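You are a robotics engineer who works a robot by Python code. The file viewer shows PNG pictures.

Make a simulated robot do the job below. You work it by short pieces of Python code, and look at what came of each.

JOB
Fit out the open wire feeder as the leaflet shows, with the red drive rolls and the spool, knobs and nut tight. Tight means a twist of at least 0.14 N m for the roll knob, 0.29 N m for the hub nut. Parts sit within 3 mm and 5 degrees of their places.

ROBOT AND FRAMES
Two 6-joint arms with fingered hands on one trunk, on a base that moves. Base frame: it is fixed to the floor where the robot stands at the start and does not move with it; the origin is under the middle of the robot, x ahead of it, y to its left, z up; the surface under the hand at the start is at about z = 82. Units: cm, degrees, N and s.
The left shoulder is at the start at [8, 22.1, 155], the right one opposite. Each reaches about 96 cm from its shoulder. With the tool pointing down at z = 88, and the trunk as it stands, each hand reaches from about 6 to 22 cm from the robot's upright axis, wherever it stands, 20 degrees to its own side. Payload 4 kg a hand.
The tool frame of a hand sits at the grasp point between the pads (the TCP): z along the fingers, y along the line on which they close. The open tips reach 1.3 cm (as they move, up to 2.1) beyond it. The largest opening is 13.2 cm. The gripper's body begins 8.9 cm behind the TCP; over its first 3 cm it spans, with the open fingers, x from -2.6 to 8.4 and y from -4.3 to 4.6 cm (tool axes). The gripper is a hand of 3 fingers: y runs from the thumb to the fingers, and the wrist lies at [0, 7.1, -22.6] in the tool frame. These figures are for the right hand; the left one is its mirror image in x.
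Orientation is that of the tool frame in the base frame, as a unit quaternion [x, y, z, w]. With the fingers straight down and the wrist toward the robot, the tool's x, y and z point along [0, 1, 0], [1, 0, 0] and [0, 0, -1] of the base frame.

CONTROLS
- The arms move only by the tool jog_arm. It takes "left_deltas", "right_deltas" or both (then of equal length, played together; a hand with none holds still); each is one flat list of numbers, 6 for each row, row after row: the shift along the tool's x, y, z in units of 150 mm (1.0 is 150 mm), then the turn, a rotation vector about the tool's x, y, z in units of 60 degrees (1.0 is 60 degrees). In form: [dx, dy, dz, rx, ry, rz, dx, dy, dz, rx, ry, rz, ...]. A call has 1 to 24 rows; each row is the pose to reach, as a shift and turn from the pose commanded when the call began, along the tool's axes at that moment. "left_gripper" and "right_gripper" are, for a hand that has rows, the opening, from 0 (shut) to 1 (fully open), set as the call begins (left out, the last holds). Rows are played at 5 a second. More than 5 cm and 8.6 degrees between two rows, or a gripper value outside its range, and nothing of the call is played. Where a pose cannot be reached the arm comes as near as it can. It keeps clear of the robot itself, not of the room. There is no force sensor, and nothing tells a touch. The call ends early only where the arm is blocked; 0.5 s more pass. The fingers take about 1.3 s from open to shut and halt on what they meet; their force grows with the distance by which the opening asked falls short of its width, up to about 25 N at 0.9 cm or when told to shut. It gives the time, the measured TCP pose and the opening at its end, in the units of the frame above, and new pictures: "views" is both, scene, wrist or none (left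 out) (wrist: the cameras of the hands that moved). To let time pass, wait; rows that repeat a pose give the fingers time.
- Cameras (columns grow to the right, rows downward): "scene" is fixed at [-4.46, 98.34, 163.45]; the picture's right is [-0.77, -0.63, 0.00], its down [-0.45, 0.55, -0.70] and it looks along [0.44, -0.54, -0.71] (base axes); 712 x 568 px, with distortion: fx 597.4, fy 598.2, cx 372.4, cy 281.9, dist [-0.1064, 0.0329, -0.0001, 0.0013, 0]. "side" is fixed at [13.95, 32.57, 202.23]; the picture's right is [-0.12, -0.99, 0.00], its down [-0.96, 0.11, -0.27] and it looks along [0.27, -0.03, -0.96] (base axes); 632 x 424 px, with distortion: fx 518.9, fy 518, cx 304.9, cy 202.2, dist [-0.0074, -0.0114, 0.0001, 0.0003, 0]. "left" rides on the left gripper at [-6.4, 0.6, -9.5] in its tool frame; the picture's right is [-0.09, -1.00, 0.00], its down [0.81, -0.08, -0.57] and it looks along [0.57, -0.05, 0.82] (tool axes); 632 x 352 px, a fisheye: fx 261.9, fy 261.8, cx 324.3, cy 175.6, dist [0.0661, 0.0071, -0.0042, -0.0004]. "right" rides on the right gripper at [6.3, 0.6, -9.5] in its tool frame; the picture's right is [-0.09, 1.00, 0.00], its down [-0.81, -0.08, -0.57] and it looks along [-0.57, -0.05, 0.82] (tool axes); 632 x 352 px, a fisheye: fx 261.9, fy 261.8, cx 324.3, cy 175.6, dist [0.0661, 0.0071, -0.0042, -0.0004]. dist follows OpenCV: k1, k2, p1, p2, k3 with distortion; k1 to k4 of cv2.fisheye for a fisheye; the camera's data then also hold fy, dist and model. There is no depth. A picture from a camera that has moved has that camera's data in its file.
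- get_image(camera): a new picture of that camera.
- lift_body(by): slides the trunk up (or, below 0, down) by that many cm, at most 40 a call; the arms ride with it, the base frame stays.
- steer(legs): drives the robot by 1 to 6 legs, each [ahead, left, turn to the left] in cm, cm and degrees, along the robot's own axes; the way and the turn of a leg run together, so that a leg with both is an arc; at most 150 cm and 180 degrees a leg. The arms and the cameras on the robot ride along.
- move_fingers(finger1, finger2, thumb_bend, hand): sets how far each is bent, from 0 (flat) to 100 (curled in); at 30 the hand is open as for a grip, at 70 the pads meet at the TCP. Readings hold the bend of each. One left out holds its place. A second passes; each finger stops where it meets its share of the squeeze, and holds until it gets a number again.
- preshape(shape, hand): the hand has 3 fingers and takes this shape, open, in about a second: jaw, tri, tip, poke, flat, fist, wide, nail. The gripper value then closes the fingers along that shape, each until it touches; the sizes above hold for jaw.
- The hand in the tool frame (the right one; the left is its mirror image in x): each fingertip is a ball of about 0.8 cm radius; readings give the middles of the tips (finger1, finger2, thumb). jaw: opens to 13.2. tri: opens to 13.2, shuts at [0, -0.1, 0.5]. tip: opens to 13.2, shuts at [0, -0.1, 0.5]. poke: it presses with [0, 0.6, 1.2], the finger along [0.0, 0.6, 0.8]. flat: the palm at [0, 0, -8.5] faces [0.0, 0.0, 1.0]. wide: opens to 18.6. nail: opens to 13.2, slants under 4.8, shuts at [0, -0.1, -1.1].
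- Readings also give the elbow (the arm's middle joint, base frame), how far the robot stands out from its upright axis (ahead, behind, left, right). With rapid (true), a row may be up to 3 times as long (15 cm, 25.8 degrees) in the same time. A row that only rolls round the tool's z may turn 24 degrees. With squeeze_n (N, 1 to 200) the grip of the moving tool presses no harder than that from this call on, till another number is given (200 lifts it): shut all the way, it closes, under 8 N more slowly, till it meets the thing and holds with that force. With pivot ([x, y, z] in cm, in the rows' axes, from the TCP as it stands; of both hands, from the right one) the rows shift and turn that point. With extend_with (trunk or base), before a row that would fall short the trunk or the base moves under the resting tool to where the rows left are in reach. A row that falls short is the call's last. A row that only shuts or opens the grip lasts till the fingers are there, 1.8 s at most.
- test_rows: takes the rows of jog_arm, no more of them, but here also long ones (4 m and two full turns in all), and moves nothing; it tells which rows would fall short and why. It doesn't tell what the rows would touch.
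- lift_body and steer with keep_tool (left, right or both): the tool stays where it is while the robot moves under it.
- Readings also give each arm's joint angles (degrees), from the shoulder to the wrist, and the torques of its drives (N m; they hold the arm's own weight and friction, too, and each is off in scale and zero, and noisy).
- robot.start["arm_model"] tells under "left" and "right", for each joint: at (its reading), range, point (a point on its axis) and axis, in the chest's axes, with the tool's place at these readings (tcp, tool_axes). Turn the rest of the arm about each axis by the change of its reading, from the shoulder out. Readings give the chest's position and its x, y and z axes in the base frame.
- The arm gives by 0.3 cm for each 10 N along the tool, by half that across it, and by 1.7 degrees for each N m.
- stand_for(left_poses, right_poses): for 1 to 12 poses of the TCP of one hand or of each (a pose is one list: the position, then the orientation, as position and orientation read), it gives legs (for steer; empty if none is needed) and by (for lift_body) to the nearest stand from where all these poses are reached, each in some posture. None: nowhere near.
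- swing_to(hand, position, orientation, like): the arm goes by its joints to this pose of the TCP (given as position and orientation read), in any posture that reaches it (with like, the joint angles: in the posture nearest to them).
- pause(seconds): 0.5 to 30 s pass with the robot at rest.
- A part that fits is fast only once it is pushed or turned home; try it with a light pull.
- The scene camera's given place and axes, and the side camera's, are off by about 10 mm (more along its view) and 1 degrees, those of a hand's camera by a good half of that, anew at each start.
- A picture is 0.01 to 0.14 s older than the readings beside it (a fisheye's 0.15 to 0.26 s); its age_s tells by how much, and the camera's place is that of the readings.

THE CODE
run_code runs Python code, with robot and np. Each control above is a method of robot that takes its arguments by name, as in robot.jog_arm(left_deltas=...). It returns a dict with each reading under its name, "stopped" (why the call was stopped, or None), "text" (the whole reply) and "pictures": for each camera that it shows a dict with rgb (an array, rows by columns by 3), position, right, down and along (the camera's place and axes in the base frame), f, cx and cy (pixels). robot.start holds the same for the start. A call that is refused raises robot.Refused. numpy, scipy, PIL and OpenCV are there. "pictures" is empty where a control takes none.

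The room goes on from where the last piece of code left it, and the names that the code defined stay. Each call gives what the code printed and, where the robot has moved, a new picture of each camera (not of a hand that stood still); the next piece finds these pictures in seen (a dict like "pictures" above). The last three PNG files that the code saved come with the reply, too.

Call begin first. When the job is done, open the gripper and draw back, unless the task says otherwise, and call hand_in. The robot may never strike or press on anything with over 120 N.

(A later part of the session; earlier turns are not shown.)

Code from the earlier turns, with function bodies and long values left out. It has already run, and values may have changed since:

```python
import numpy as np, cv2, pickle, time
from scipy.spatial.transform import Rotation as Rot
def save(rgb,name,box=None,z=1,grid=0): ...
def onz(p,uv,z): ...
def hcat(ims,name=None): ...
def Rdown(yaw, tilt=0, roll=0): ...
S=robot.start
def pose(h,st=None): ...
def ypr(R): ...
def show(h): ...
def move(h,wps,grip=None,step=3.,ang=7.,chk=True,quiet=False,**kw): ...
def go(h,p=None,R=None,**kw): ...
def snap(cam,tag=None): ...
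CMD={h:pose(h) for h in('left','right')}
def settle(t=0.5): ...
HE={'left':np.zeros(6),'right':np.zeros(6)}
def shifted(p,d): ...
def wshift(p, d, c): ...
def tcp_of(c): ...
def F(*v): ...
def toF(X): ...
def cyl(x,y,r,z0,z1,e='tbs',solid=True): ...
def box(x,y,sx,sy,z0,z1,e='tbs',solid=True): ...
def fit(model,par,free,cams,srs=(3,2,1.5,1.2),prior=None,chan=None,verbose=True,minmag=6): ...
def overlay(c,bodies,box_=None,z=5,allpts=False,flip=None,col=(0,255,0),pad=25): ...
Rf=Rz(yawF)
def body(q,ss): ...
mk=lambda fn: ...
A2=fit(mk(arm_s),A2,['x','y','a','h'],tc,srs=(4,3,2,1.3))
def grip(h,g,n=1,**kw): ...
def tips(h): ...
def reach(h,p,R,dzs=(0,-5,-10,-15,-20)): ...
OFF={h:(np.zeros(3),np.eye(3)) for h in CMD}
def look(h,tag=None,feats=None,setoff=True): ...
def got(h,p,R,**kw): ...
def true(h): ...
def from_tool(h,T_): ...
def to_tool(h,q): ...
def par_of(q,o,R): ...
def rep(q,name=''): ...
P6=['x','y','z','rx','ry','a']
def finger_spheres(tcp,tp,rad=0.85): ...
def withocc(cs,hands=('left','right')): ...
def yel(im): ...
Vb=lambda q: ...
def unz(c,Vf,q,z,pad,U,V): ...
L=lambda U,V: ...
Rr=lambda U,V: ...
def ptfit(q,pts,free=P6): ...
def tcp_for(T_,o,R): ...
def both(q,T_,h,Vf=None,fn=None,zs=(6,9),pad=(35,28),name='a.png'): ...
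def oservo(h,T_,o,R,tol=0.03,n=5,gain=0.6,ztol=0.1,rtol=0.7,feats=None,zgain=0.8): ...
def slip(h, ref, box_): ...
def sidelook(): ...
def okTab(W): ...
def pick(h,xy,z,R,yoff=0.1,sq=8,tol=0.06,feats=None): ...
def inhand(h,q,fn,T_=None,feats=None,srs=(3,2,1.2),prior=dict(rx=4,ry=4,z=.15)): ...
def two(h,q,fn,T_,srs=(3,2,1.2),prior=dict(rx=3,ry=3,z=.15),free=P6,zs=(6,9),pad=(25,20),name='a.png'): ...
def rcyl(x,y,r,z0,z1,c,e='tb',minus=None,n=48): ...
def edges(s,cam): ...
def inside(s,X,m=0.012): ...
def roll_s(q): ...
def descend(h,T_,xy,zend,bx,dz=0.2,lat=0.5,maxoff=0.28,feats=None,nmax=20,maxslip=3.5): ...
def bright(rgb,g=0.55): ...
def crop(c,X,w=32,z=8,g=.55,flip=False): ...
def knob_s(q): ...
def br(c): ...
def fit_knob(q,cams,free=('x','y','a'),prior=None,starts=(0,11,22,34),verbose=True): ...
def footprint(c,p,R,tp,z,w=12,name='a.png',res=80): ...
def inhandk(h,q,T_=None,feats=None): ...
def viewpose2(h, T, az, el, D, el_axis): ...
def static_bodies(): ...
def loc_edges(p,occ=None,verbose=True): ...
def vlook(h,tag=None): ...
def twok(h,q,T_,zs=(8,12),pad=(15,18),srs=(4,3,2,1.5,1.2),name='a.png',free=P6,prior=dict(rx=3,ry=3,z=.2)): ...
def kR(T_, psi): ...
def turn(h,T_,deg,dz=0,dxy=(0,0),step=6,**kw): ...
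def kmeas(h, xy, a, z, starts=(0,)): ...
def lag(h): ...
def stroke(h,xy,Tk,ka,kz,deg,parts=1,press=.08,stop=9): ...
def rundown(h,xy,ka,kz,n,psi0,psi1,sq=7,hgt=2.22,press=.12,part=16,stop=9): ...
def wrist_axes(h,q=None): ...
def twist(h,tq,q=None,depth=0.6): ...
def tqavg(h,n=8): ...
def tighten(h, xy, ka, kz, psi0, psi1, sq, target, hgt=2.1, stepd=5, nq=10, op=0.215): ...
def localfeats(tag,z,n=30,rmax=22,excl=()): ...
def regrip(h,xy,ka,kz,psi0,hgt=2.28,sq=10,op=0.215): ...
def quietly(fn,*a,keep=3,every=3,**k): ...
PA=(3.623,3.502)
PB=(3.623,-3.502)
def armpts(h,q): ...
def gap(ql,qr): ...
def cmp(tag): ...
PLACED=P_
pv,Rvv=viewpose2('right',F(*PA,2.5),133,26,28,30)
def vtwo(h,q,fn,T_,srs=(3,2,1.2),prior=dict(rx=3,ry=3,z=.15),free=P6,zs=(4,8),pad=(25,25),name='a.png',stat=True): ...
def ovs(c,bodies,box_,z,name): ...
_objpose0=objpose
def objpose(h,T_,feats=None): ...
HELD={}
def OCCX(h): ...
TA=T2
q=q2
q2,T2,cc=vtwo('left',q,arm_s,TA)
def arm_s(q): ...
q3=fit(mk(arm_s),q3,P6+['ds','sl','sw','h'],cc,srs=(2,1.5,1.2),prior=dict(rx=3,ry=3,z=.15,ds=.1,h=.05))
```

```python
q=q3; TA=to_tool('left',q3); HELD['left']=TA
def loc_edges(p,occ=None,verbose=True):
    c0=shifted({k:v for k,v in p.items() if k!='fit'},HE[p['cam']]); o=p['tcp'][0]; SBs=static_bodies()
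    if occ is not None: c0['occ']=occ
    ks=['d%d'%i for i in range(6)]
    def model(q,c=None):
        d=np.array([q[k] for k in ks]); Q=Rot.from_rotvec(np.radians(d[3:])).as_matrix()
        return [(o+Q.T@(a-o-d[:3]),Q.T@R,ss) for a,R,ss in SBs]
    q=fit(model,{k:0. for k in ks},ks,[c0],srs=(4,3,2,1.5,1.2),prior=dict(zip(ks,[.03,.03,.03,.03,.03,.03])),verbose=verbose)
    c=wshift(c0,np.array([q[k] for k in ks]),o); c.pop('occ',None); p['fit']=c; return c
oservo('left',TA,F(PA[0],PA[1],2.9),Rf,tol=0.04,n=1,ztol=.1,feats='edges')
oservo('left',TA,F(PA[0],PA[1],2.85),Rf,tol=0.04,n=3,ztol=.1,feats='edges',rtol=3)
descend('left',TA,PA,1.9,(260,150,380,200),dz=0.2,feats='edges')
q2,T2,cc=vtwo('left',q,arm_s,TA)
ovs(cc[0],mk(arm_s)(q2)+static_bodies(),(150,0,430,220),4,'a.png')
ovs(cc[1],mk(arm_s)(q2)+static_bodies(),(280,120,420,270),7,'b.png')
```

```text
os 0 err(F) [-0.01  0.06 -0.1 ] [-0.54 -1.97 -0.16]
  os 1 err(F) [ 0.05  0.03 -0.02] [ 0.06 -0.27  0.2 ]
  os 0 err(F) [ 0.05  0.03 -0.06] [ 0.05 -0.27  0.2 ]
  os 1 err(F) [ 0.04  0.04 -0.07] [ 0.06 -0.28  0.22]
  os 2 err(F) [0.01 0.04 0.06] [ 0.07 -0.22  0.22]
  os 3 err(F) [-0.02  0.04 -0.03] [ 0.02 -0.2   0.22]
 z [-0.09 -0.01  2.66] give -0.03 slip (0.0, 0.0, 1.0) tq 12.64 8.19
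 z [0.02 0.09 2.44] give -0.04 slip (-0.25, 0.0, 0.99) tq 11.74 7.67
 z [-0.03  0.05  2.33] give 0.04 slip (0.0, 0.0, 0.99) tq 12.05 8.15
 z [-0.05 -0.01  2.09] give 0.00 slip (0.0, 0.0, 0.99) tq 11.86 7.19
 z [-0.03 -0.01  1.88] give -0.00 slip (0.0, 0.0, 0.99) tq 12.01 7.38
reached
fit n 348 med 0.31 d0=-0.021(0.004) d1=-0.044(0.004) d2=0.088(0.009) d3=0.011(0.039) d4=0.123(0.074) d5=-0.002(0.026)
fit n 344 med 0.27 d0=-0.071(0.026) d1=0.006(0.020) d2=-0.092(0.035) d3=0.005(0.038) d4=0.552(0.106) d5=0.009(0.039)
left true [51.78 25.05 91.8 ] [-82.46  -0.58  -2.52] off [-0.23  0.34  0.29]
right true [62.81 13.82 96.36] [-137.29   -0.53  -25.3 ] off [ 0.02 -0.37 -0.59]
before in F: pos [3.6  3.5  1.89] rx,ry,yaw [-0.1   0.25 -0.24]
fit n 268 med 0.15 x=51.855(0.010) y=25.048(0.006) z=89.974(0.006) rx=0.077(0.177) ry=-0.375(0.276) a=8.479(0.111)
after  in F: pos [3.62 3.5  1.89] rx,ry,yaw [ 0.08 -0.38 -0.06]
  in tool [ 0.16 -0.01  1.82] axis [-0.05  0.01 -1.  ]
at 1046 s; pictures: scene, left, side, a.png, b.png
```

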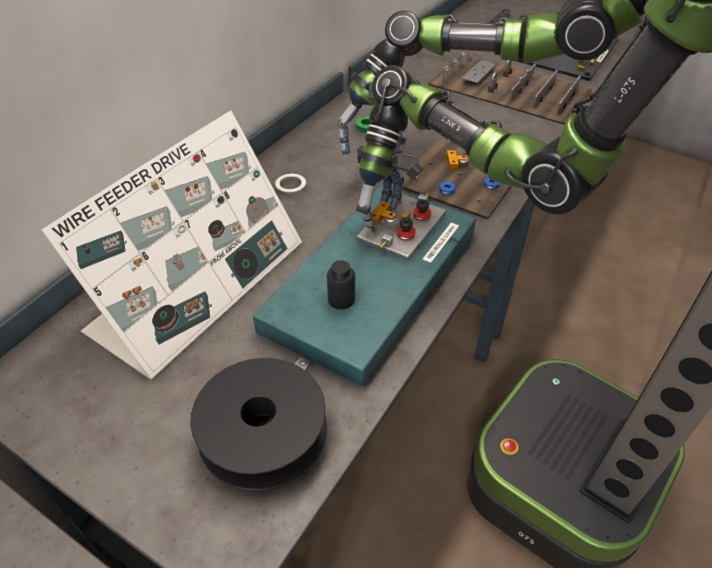

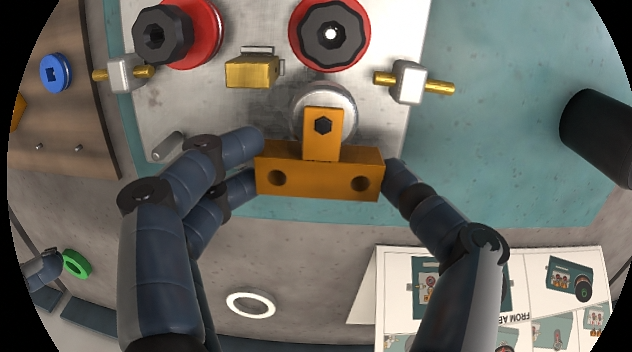

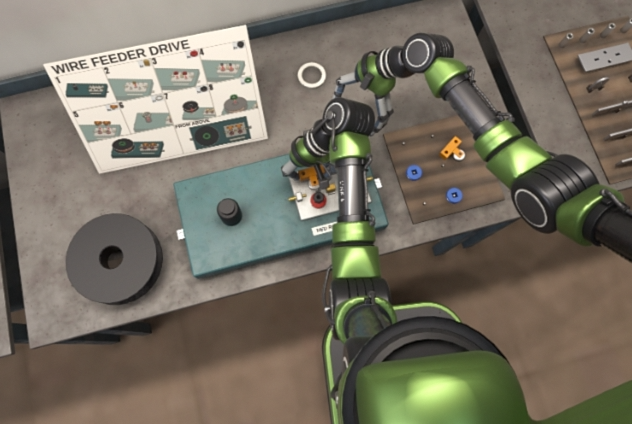

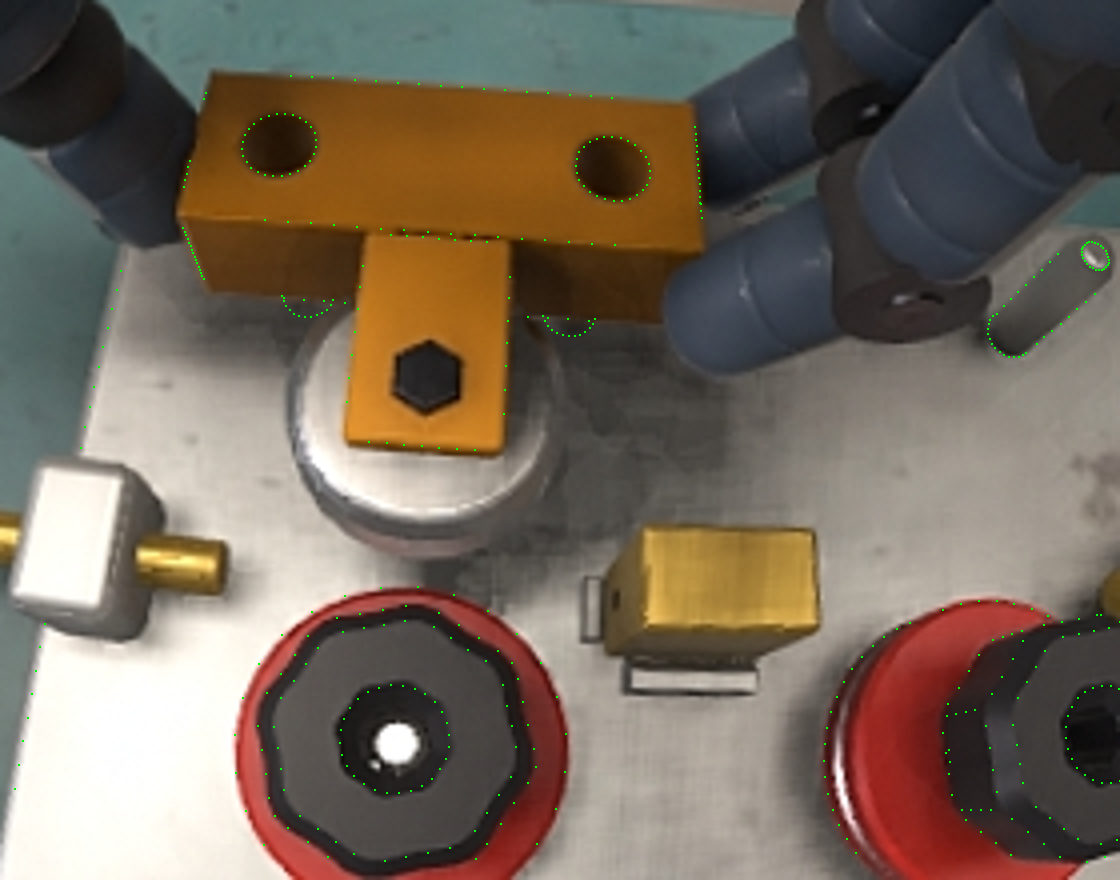

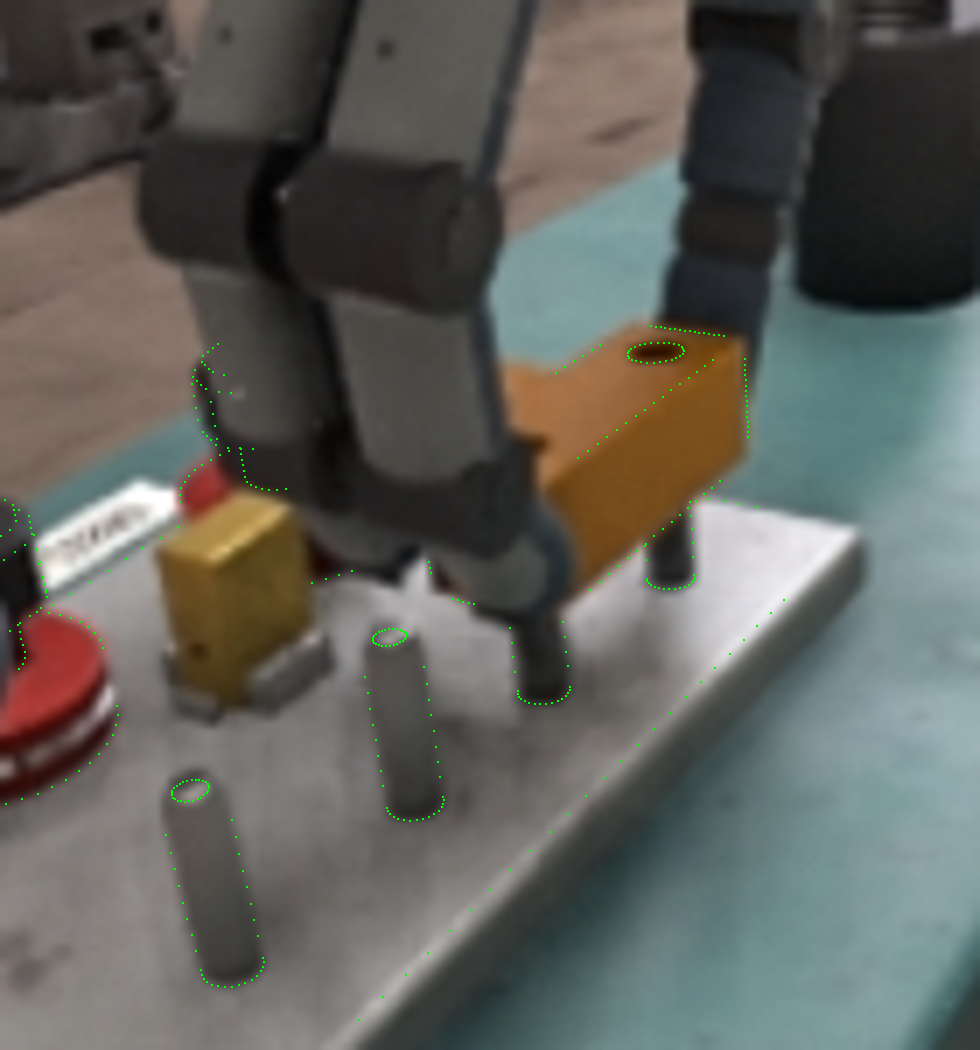

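```python
descend('left',TA,PA,0.05,(260,150,380,200),dz=0.2,feats='edges',maxoff=0.18,maxslip=2.5,lat=0.3)
q2,T2,cc=vtwo('left',q,arm_s,TA)
ovs(cc[0],mk(arm_s)(q2)+static_bodies(),(150,0,430,220),4,'a.png')
ovs(cc[1],mk(arm_s)(q2)+static_bodies(),(280,120,420,270),7,'b.png')
```

```text
z [-0.04 -0.05  1.66] give -0.02 slip (0.0, 0.0, 1.0) tq 12.21 8.5
 z [-0.   -0.04  1.43] give -0.06 slip (0.0, 0.0, 0.99) tq 12.57 8.16
 z [0.01 0.01 1.17] give -0.12 slip (0.0, 0.0, 0.99) tq 11.99 7.67
 z [ 0.03 -0.01  0.86] give -0.22 slip (0.0, 0.25, 0.96) tq 12.09 7.56
 z [-0.01 -0.04  0.81] give -0.08 slip (0.0, 0.25, 0.91) tq 12.04 8.18
 z [ 0.05 -0.02  0.63] give -0.05 slip (0.0, 0.0, 0.82) tq 12.46 8.22
 z [0.03 0.05 0.4 ] give -0.08 slip (0.0, 0.25, 0.79) tq 12.07 7.42
 z [-0.06  0.01  0.18] give -0.10 slip (0.0, 0.0, 0.77) tq 12.69 7.88
 z [0.02 0.01 0.02] give -0.06 slip (0.0, -0.25, 0.72) tq 11.62 8.11
reached
fit n 366 med 0.32 d0=0.028(0.005) d1=0.189(0.004) d2=-0.159(0.011) d3=-0.271(0.062) d4=0.683(0.073) d5=0.153(0.034)
fit n 289 med 0.32 d0=-0.325(0.038) d1=0.123(0.025) d2=-0.606(0.049) d3=0.869(0.103) d4=1.365(0.161) d5=-0.023(0.061)
left true [51.82 25.09 89.9 ] [-82.33  -0.79  -3.08] off [-0.19  0.35  0.19]
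right true [62.55 13.93 95.85] [-137.32   -0.54  -26.49] off [-0.25 -0.26 -1.11]
before in F: pos [ 3.62  3.52 -0.01] rx,ry,yaw [-0.3   0.81 -0.12]
fit n 251 med 0.27 x=51.839(0.012) y=25.083(0.008) z=88.125(0.009) rx=0.099(0.224) ry=-0.199(0.327) a=9.072(0.126)
after  in F: pos [3.61 3.53 0.04] rx,ry,yaw [ 0.1  -0.2   0.53]
  in tool [ 0.12 -0.02  1.77] axis [-0.06  0.02 -1.  ]
at 1056 s; pictures: scene, left, side, a.png, b.png
```

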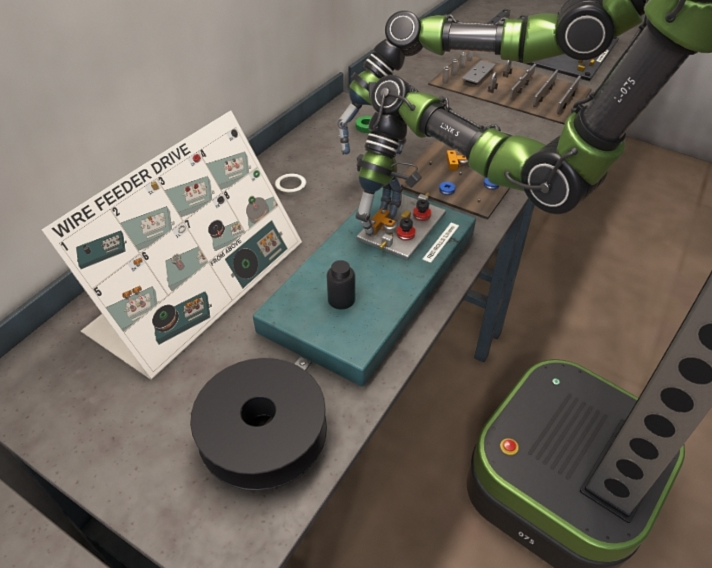

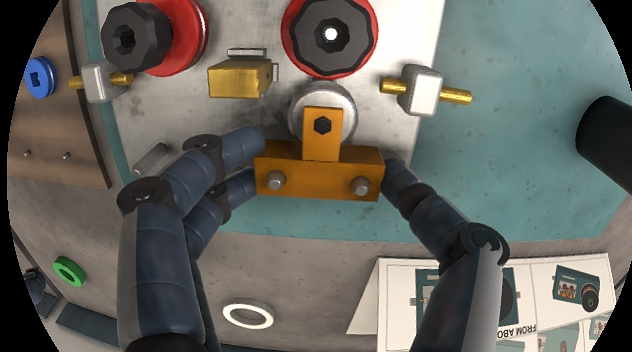

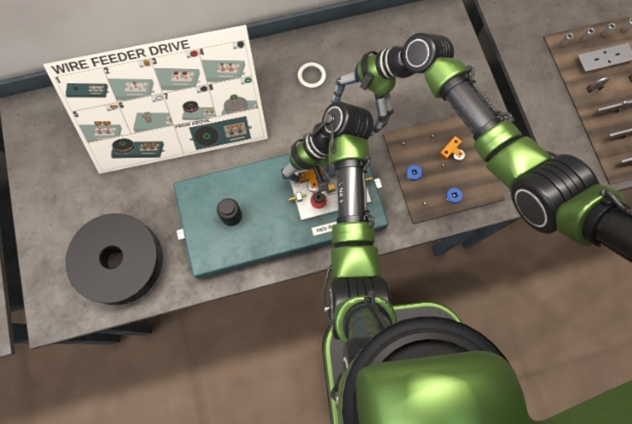

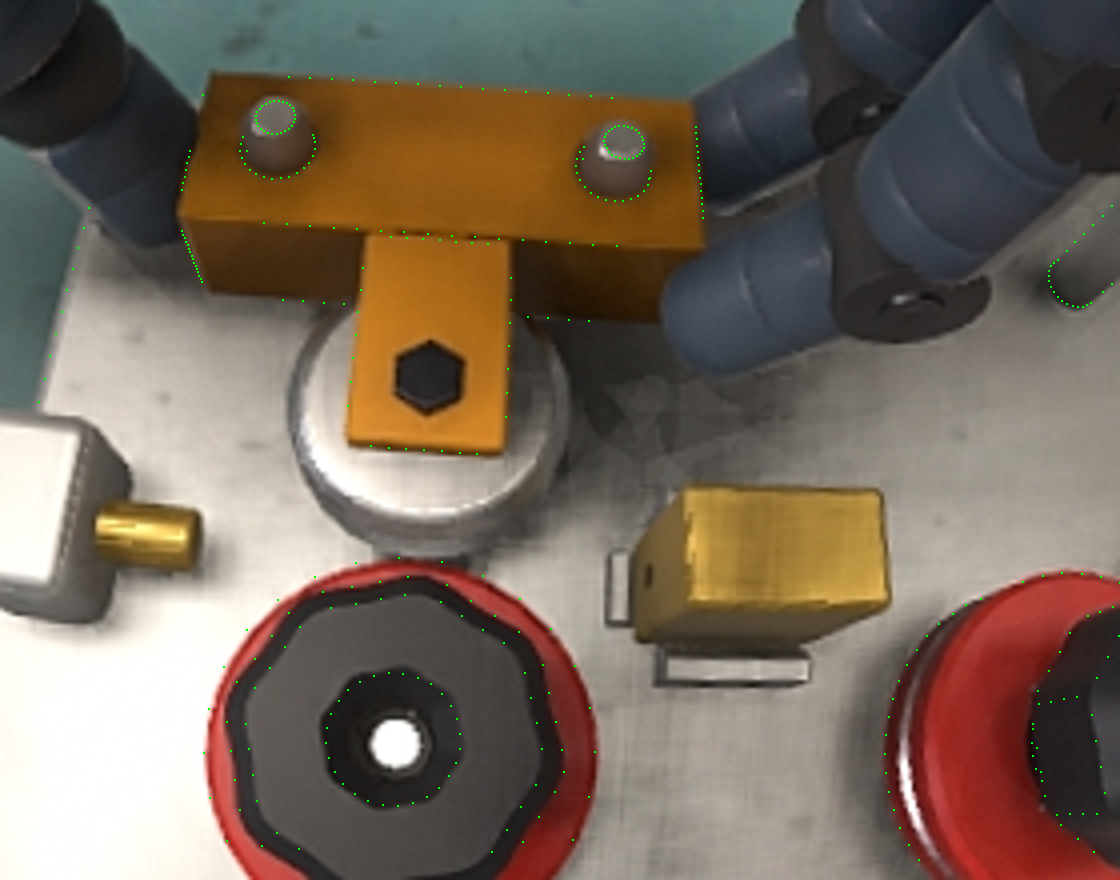

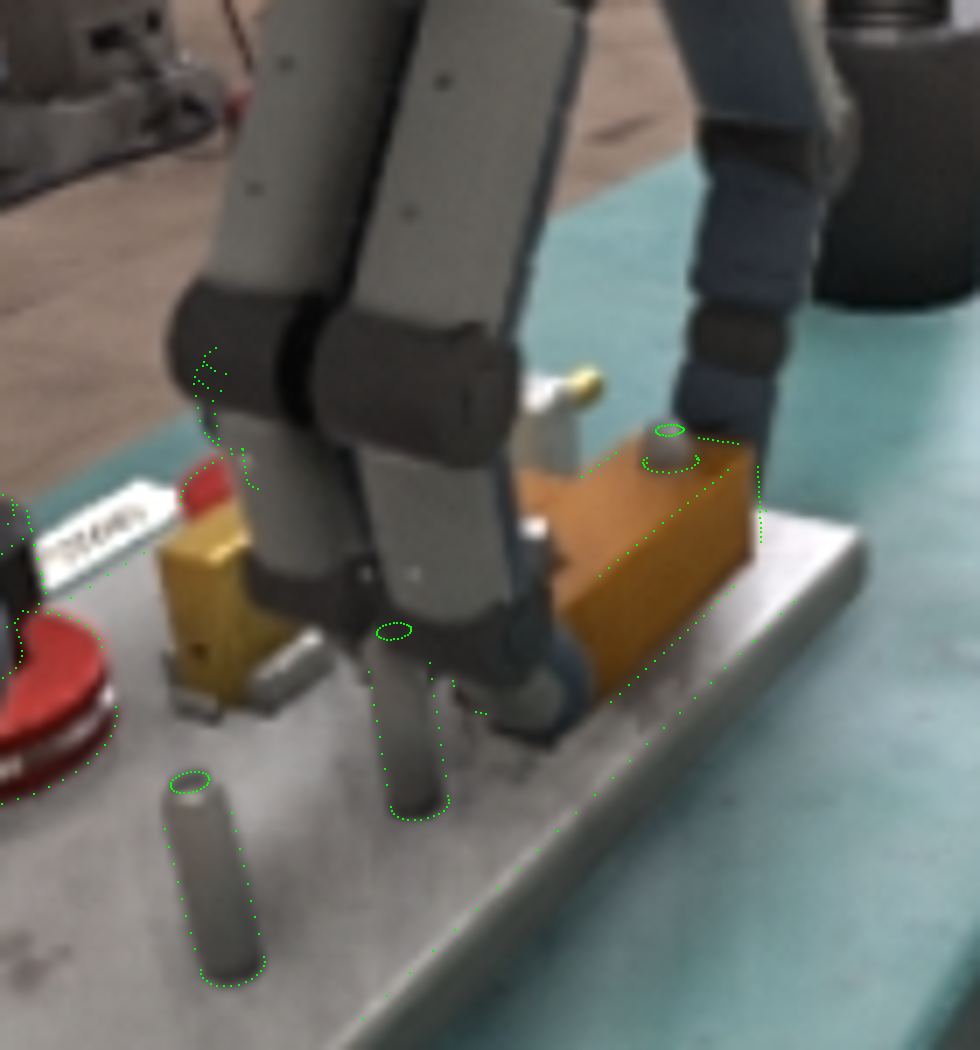

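```python
grip('left',0.46,n=1); settle(); tips('left'); HELD.pop('left')
go('left',CMD['left'][0]+[0,0,4.5],step=.8); settle()
c1=vlook('left'); c2=vlook('right'); cc=withocc([c1,c2])
qa1=par_of(q,F(PA[0],PA[1],0),Rf); qa1=fit(mk(arm_s),qa1,P6,cc,srs=(3,2,1.2),prior=dict(rx=3,ry=3,z=.15)); rep(qa1)
ovs(cc[0],mk(arm_s)(qa1)+static_bodies(),(150,0,430,220),4,'a.png')
ovs(cc[1],mk(arm_s)(qa1)+static_bodies(),(280,120,420,270),7,'b.png')
```

```text
left jaw w 5.92 bend [52.0, 51.0, 53.0] tips [[-1.22, 3.71, 0.48], [1.13, 3.9, 0.47], [0.06, -3.83, 0.38]]
left t1059.2 p [51.72 24.99 94.42] ypr [-82.42  -0.53  -2.45] w 6.06 | meas-cmd [-0.29  0.25  0.2 ] [-0.26  0.12  0.02] q [-4.8, 11.4, 0.0, 90.4, -40.4, -108.7, -89.5]
fit n 458 med 0.29 d0=0.129(0.006) d1=0.138(0.006) d2=-0.092(0.012) d3=-0.392(0.066) d4=0.432(0.076) d5=0.037(0.033)
fit n 414 med 0.32 d0=-0.243(0.032) d1=0.136(0.024) d2=-0.283(0.035) d3=0.001(0.037) d4=0.762(0.098) d5=0.001(0.036)
fit n 394 med 0.27 x=51.817(0.012) y=25.092(0.007) z=88.026(0.006) rx=-0.054(0.185) ry=1.311(0.318) a=8.792(0.149)
 in F: pos [ 3.59  3.55 -0.06] rx,ry,yaw [-0.05  1.31  0.25]
at 1060 s; pictures: scene, left, side, a.png, b.png
```

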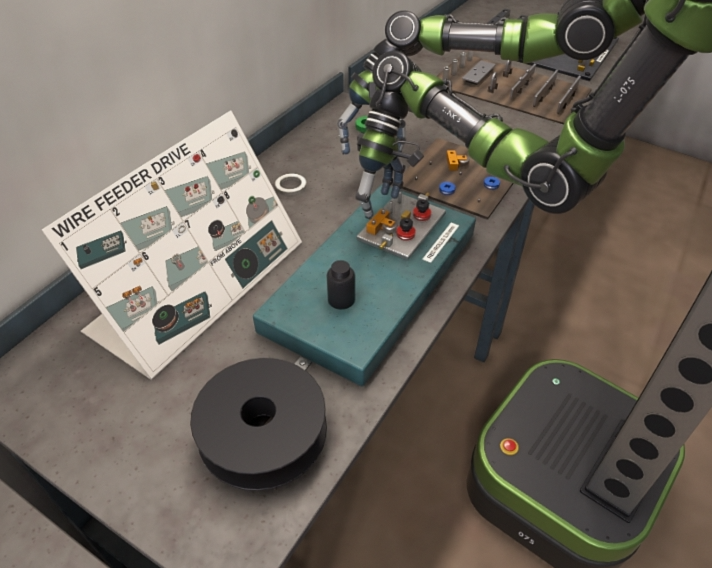

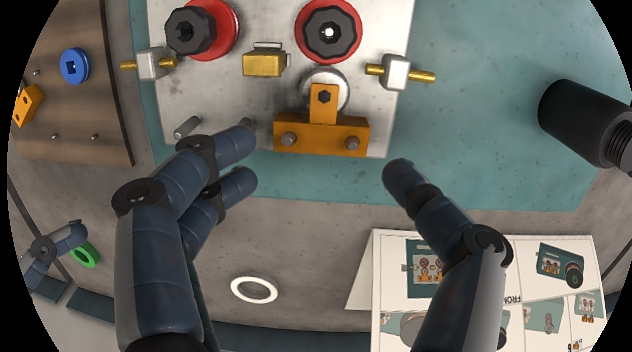

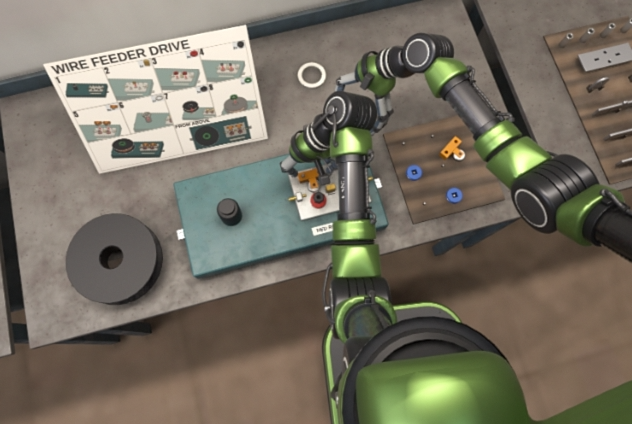

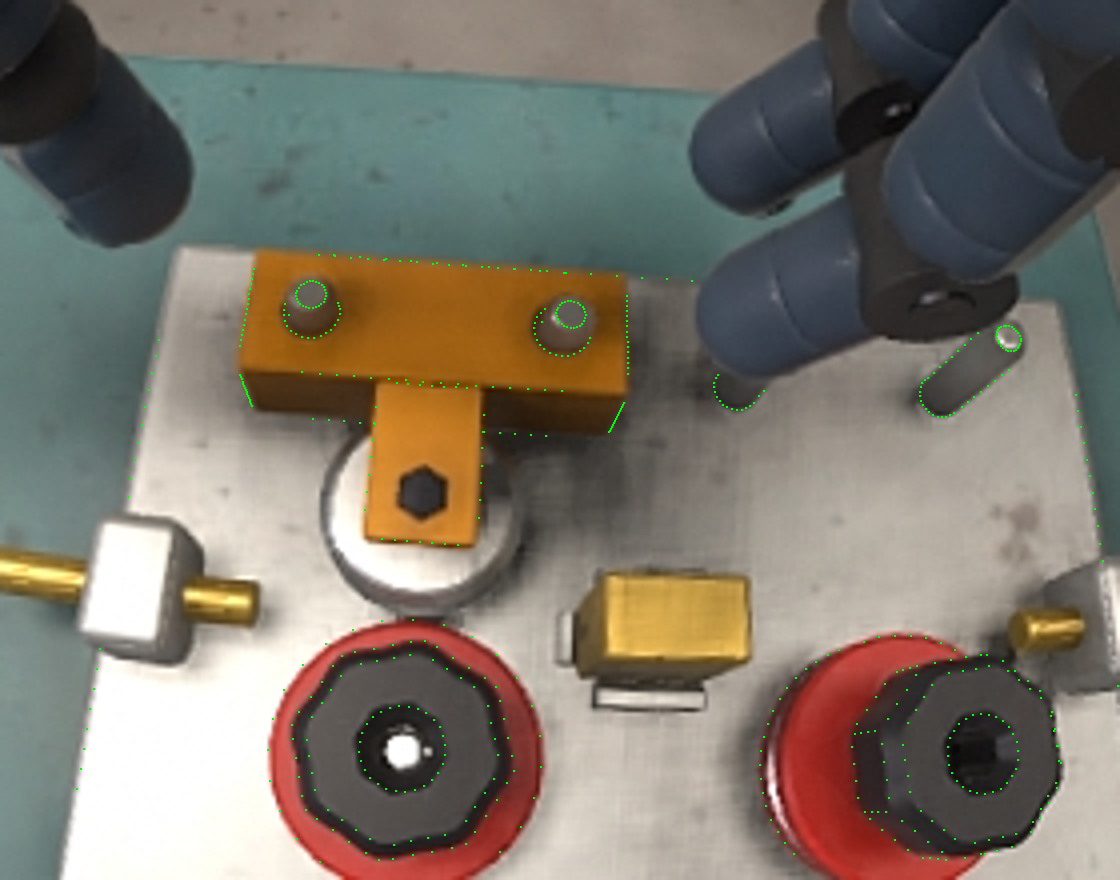

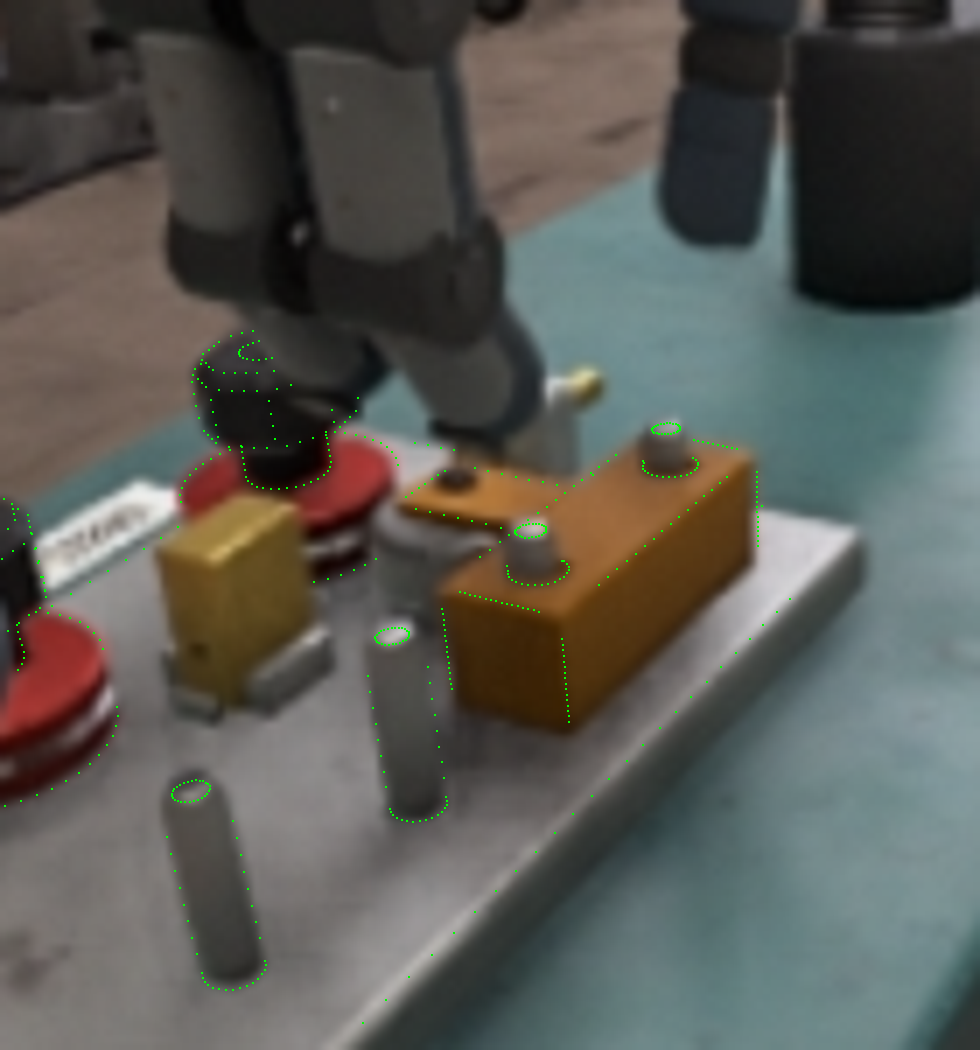

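```python
qa1=par_of(qa1,F(3.61,3.52,-0.05),Rf)
def arm_static(q):
    ss=arm_s(q); return [ss[0],ss[3],ss[4]]
PLACED.append(body(qa1,arm_static(qa1)))
print(A2)
move('left',[([51,30,101],Rdown(-75,0,-3)),([48,44,108],Rdown(-55,0,-8))])
pA2=np.array([A2['x'],A2['y'],0]); RA2=Rdown(-49.2,0,0)
print(reach('right',pA2+[0,0,84.8],RA2,[0,-5]))
print(reach('right',pA2+[0,0,92],RA2,[0,-5]))
print(reach('right',pA2+[0,0,96],Rdown(-70,0,0),[0,-5]))
print(reach('right',F(PB[0],PB[1],8),Rdown(-81.5,0,0),[0,-5]))
print(reach('right',F(PB[0],PB[1],3),Rdown(-81.5,0,0),[0,-5]))
```

```text
{'x': np.float64(56.809464164439525), 'y': np.float64(-10.136638931124892), 'z': 82.6, 'a': np.float64(40.81994086276274), 'w': np.float64(1.9800381785367467), 'l': np.float64(5.798379136889724), 'h': 2.12, 'd': np.float64(1.9031977566312028), 'hr': np.float64(0.42877887435919265), 'sl': np.float64(2.3591178984800028), 'sw': np.float64(1.5589416329546857), 'bx': np.float64(2.7344184206210356), 'br': np.float64(1.3159949582591377), 'b0': 0.4, 'b1': np.float64(1.6969003712190343), 'rx': 0, 'ry': 0}
IK trouble row 2 of 9 [ 51.  30. 101.] [-75.   0.  -3.] [   1.86   13.41    0.     97.55  -43.37 -115.    -96.4 ] err 0.66
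Traceback (most recent call last):
  File "code93", line 6, in <module>
    move('left',[([51,30,101],Rdown(-75,0,-3)),([48,44,108],Rdown(-55,0,-8))])
    ~~~~^^^^^^^^^^^^^^^^^^^^^^^^^^^^^^^^^^^^^^^^^^^^^^^^^^^^^^^^^^^^^^^^^^^^^^
RuntimeError: ik
at 1060 s; pictures: none, as the robot has not moved
```

```python
move('left',[([51.7,27,97.5],Rdown(-80,3,-3)),([50,33,102],Rdown(-78,14,-3)),([47,44,106],Rdown(-72,16,0))])
pA2=np.array([A2['x'],A2['y'],0]); RA2=Rdown(-49.2,0,0)
print(reach('right',pA2+[0,0,84.8],RA2,[0,-5]))
print(reach('right',pA2+[0,0,92],RA2,[0,-5]))
print(reach('right',pA2+[0,0,96],Rdown(-70,0,0),[0,-5]))
print(reach('right',F(PB[0],PB[1],8),Rdown(-81.5,0,0),[0,-5]))
print(reach('right',F(PB[0],PB[1],3),Rdown(-81.5,0,0),[0,-5]))
show('right')
```

```text
left t1063.0 p [ 46.69  44.38 106.3 ] ypr [-71.78  15.97  -0.12] w 6.06 | meas-cmd [-0.31  0.38  0.3 ] [-0.07  0.1   0.26] q [13.0, 11.8, 0.0, 105.2, -60.7, -108.7, -110.5]
right [ 56.8 -10.1  84.8] -49.0 0:[-7, 29, 46, 33, -99, 55] -5:[-7, 26, 60, 34, -108, 61]
None
right [ 56.8 -10.1  92. ] -49.0 0:[-7, 26, 65, 35, -111, 63] -5:-
None
right [ 56.8 -10.1  96. ] -70.0 0:[-6, 22, 78, 41, -106, 85] -5:[-6, 23, 85, 42, -112, 91]
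None
right [52.9 18.1 96.1] -82.0 0:[-36, 31, 64, 36, -76, 114] -5:[-36, 31, 71, 35, -83, 119]
None
right [52.9 18.1 91.1] -82.0 0:[-36, 32, 53, 38, -69, 108] -5:[-36, 31, 64, 36, -76, 114]
None
right t1063.0 p [62.69 13.93 96.52] ypr [-137.3    -0.23  -25.  ] w 9.16 | meas-cmd [-0.11 -0.26 -0.43] [-0.16  0.17 -0.3 ] q [-23.3, 39.6, 0.0, 46.3, 38.3, -56.8, 156.6]
at 1063 s; pictures: scene, left, side
```

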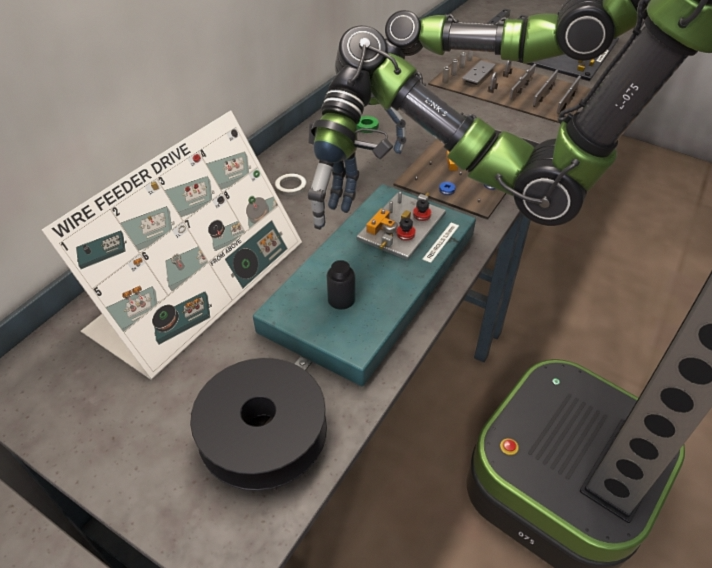

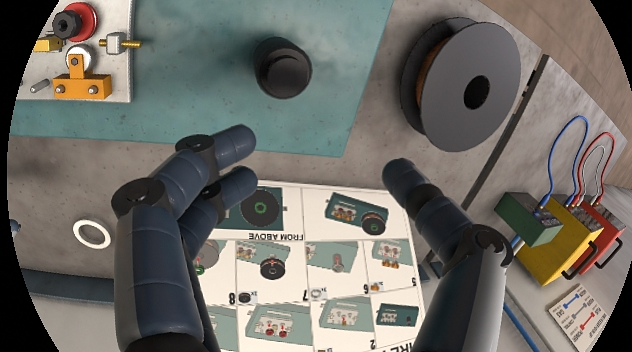

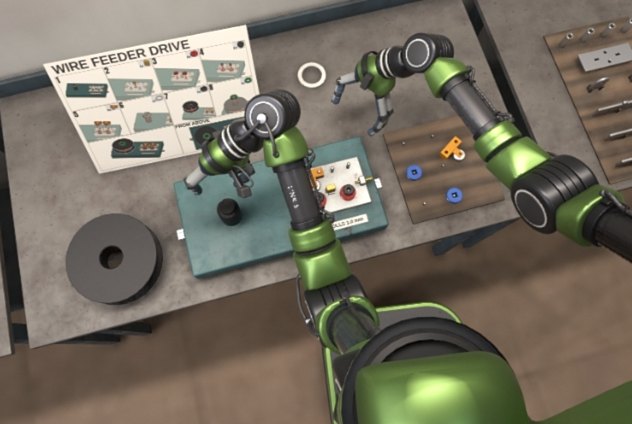

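```python
snap('left','hubL1')
move('right',[(pv+[0,-8,2],Rvv),([58,-6,97],Rdown(-95,0,-8)),(pA2+[0,0,93],Rdown(-58,0,0)),(pA2+[0,0,90],RA2)],grip=0.58); settle()
c=look('right','a2r1')
qb=dict(q,x=A2['x'],y=A2['y'],z=82.6,a=A2['a'],rx=0,ry=0)
cc=withocc([c],['right'])
qb=fit(mk(arm_s),qb,['x','y','a'],cc,srs=(4,3,2,1.2)); 
qb2=fit(mk(arm_s),qb,P6,cc,srs=(2,1.2),prior=dict(rx=3,ry=3,z=.15)); 
hcat([overlay(cc[0],mk(arm_s)(qb2),z=7,pad=30)],'a.png')
```

```text
right t1067.3 p [ 56.69 -10.41  89.81] ypr [-49.04  -0.07  -0.15] w 7.65 | meas-cmd [-0.12 -0.27 -0.19] [-0.15  0.07  0.16] q [-6.8, 25.0, 0.0, 62.8, 34.2, -109.3, 61.1]
loc n 4 med 0.06 corr [-0.1   0.06  0.01 -0.    0.03  0.02]
  true tcp [ 56.72 -10.39  89.78] [-49.05  -0.03  -0.03] true-cmd [-0.09 -0.25 -0.22]
fit n 183 med 0.37 x=56.782(0.005) y=-10.140(0.006) a=40.791(0.177)
fit n 189 med 0.15 x=56.815(0.015) y=-10.096(0.011) z=82.760(0.018) rx=1.197(0.538) ry=-0.041(0.314) a=40.395(0.196)
at 1068 s; pictures: scene, right, side, a.png
```

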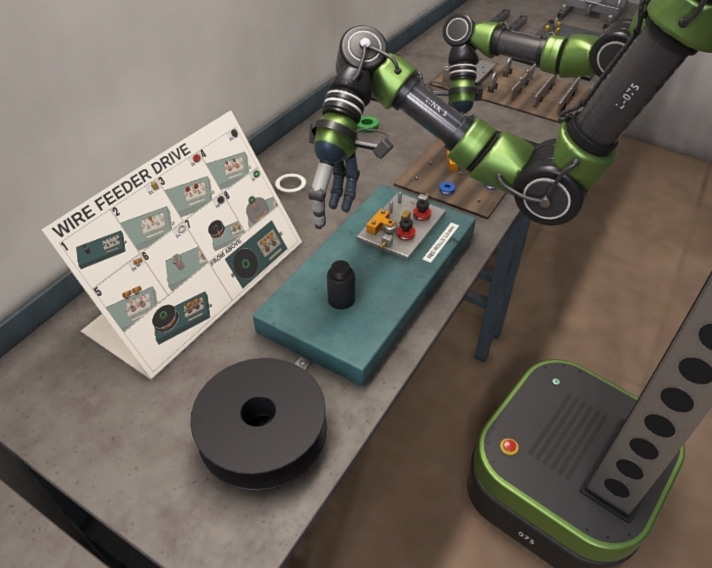

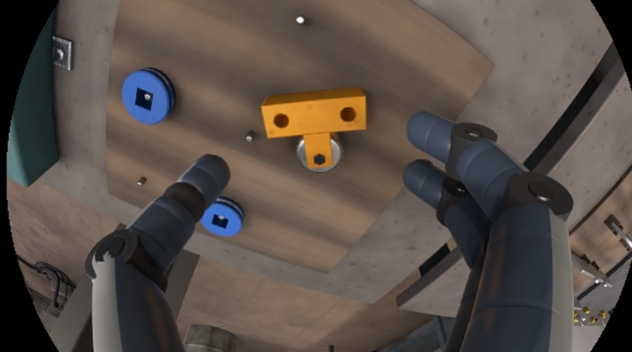

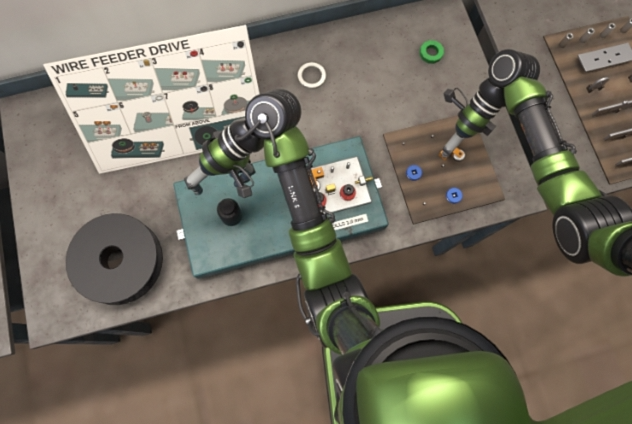

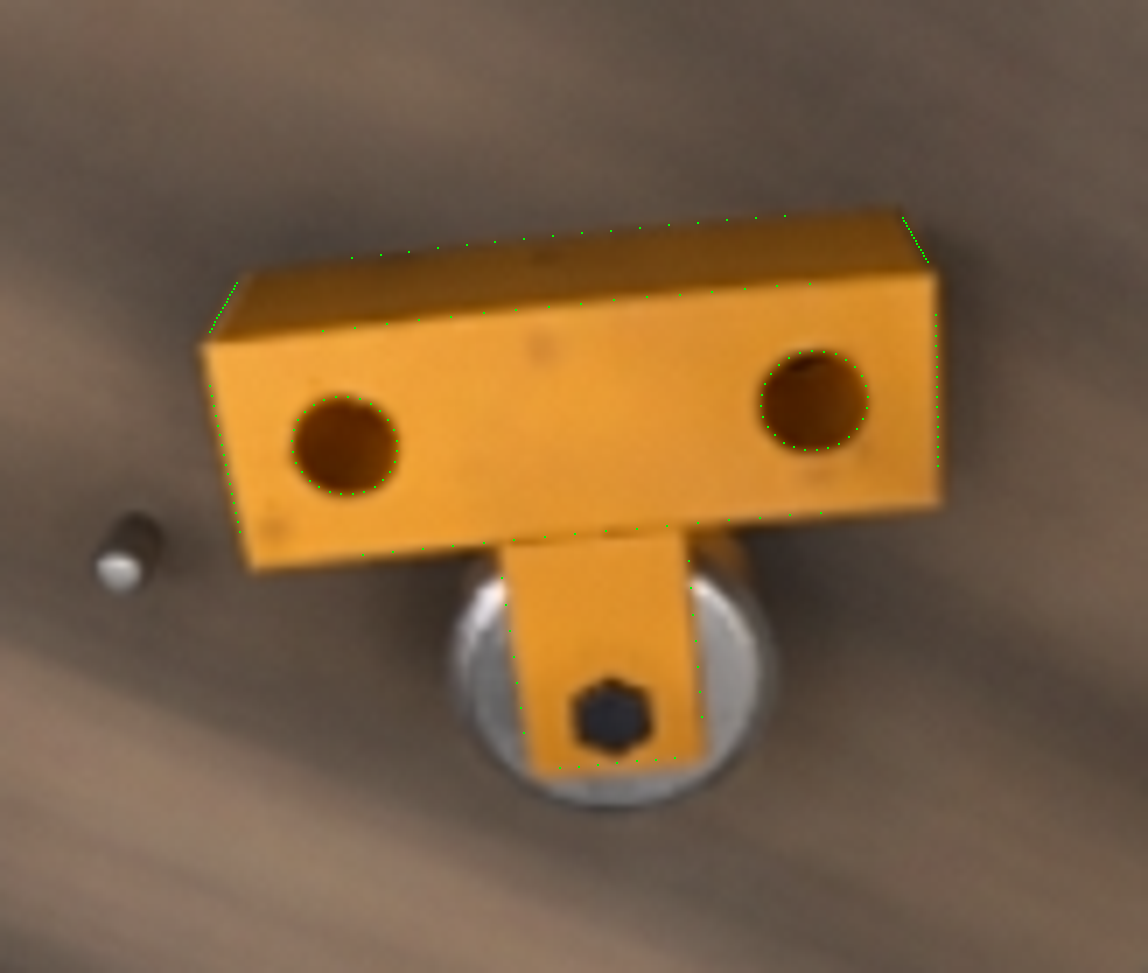

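```python
o,Rb,_=body(qb2,[])
for u,z in(((251.3,133),82.65),((249.3,138),83.7)): print((onz(c,np.array(u),z)[0]-o)@Rb)
def relfit(h,q,fn,srs=(4,3,2,1.2),prior=dict(rx=3,ry=3,z=.15),free=P6,verbose=False):
    p=snap(h,'last_'+h); p['cmd']=CMD[h]; c=shifted({k:v for k,v in p.items() if k!='fit'},HE[h]); p['fit']=c
    cc=withocc([c],[h]); q=fit(mk(fn),q,free,cc,srs=srs,prior=prior,verbose=verbose); return q,to_tool(h,q),cc
def relservo(h,q,fn,des,n=4,tol=.06,gain=.75,**kw):
    for i in range(n+1):
        q,T_,cc=relfit(h,q,fn,**kw); e=T_[0]-np.array(des); print('  rs',i,'in tool',T_[0],'yaw',round(float(np.degrees(np.arctan2(T_[1][1,0],T_[1][0,0]))),2),'world',np.array([q['x'],q['y'],q['z']]))
        if np.abs(e).max()<tol or i==n: break
        go(h,CMD[h][0]+CMD[h][1]@e*gain,quiet=True,step=.6,chk=False); settle()
    return q,T_,cc
RA2=Rdown(-49.5,0,0)
got('right',np.array([qb2['x'],qb2['y'],87.3]),RA2,step=1.2,grip=0.55); settle()
qb,T_,cc=relservo('right',qb2,arm_s,(0,0,4.4),n=2,tol=.1)
hcat([overlay(cc[0],mk(arm_s)(qb),z=5,pad=50)],'a.png')
```

```text
[-1.54  4.47 -0.2 ]
[-1.41  4.35  0.85]
right t1068.9 p [ 56.67 -10.15  87.36] ypr [-49.5   -0.07  -0.15] w 7.14 | meas-cmd [-0.24 -0.31 -0.16] [-0.19  0.08  0.14] q [-7.1, 26.1, 0.0, 56.8, 33.7, -104.9, 59.1]
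  rs 0 in tool [0.03 0.02 4.6 ] yaw 0.11 world [ 56.74 -10.05  82.61]
  rs 1 in tool [0.01 0.06 4.33] yaw 0.01 world [ 56.6  -10.11  82.58]
at 1071 s; pictures: scene, right, side, a.png
```

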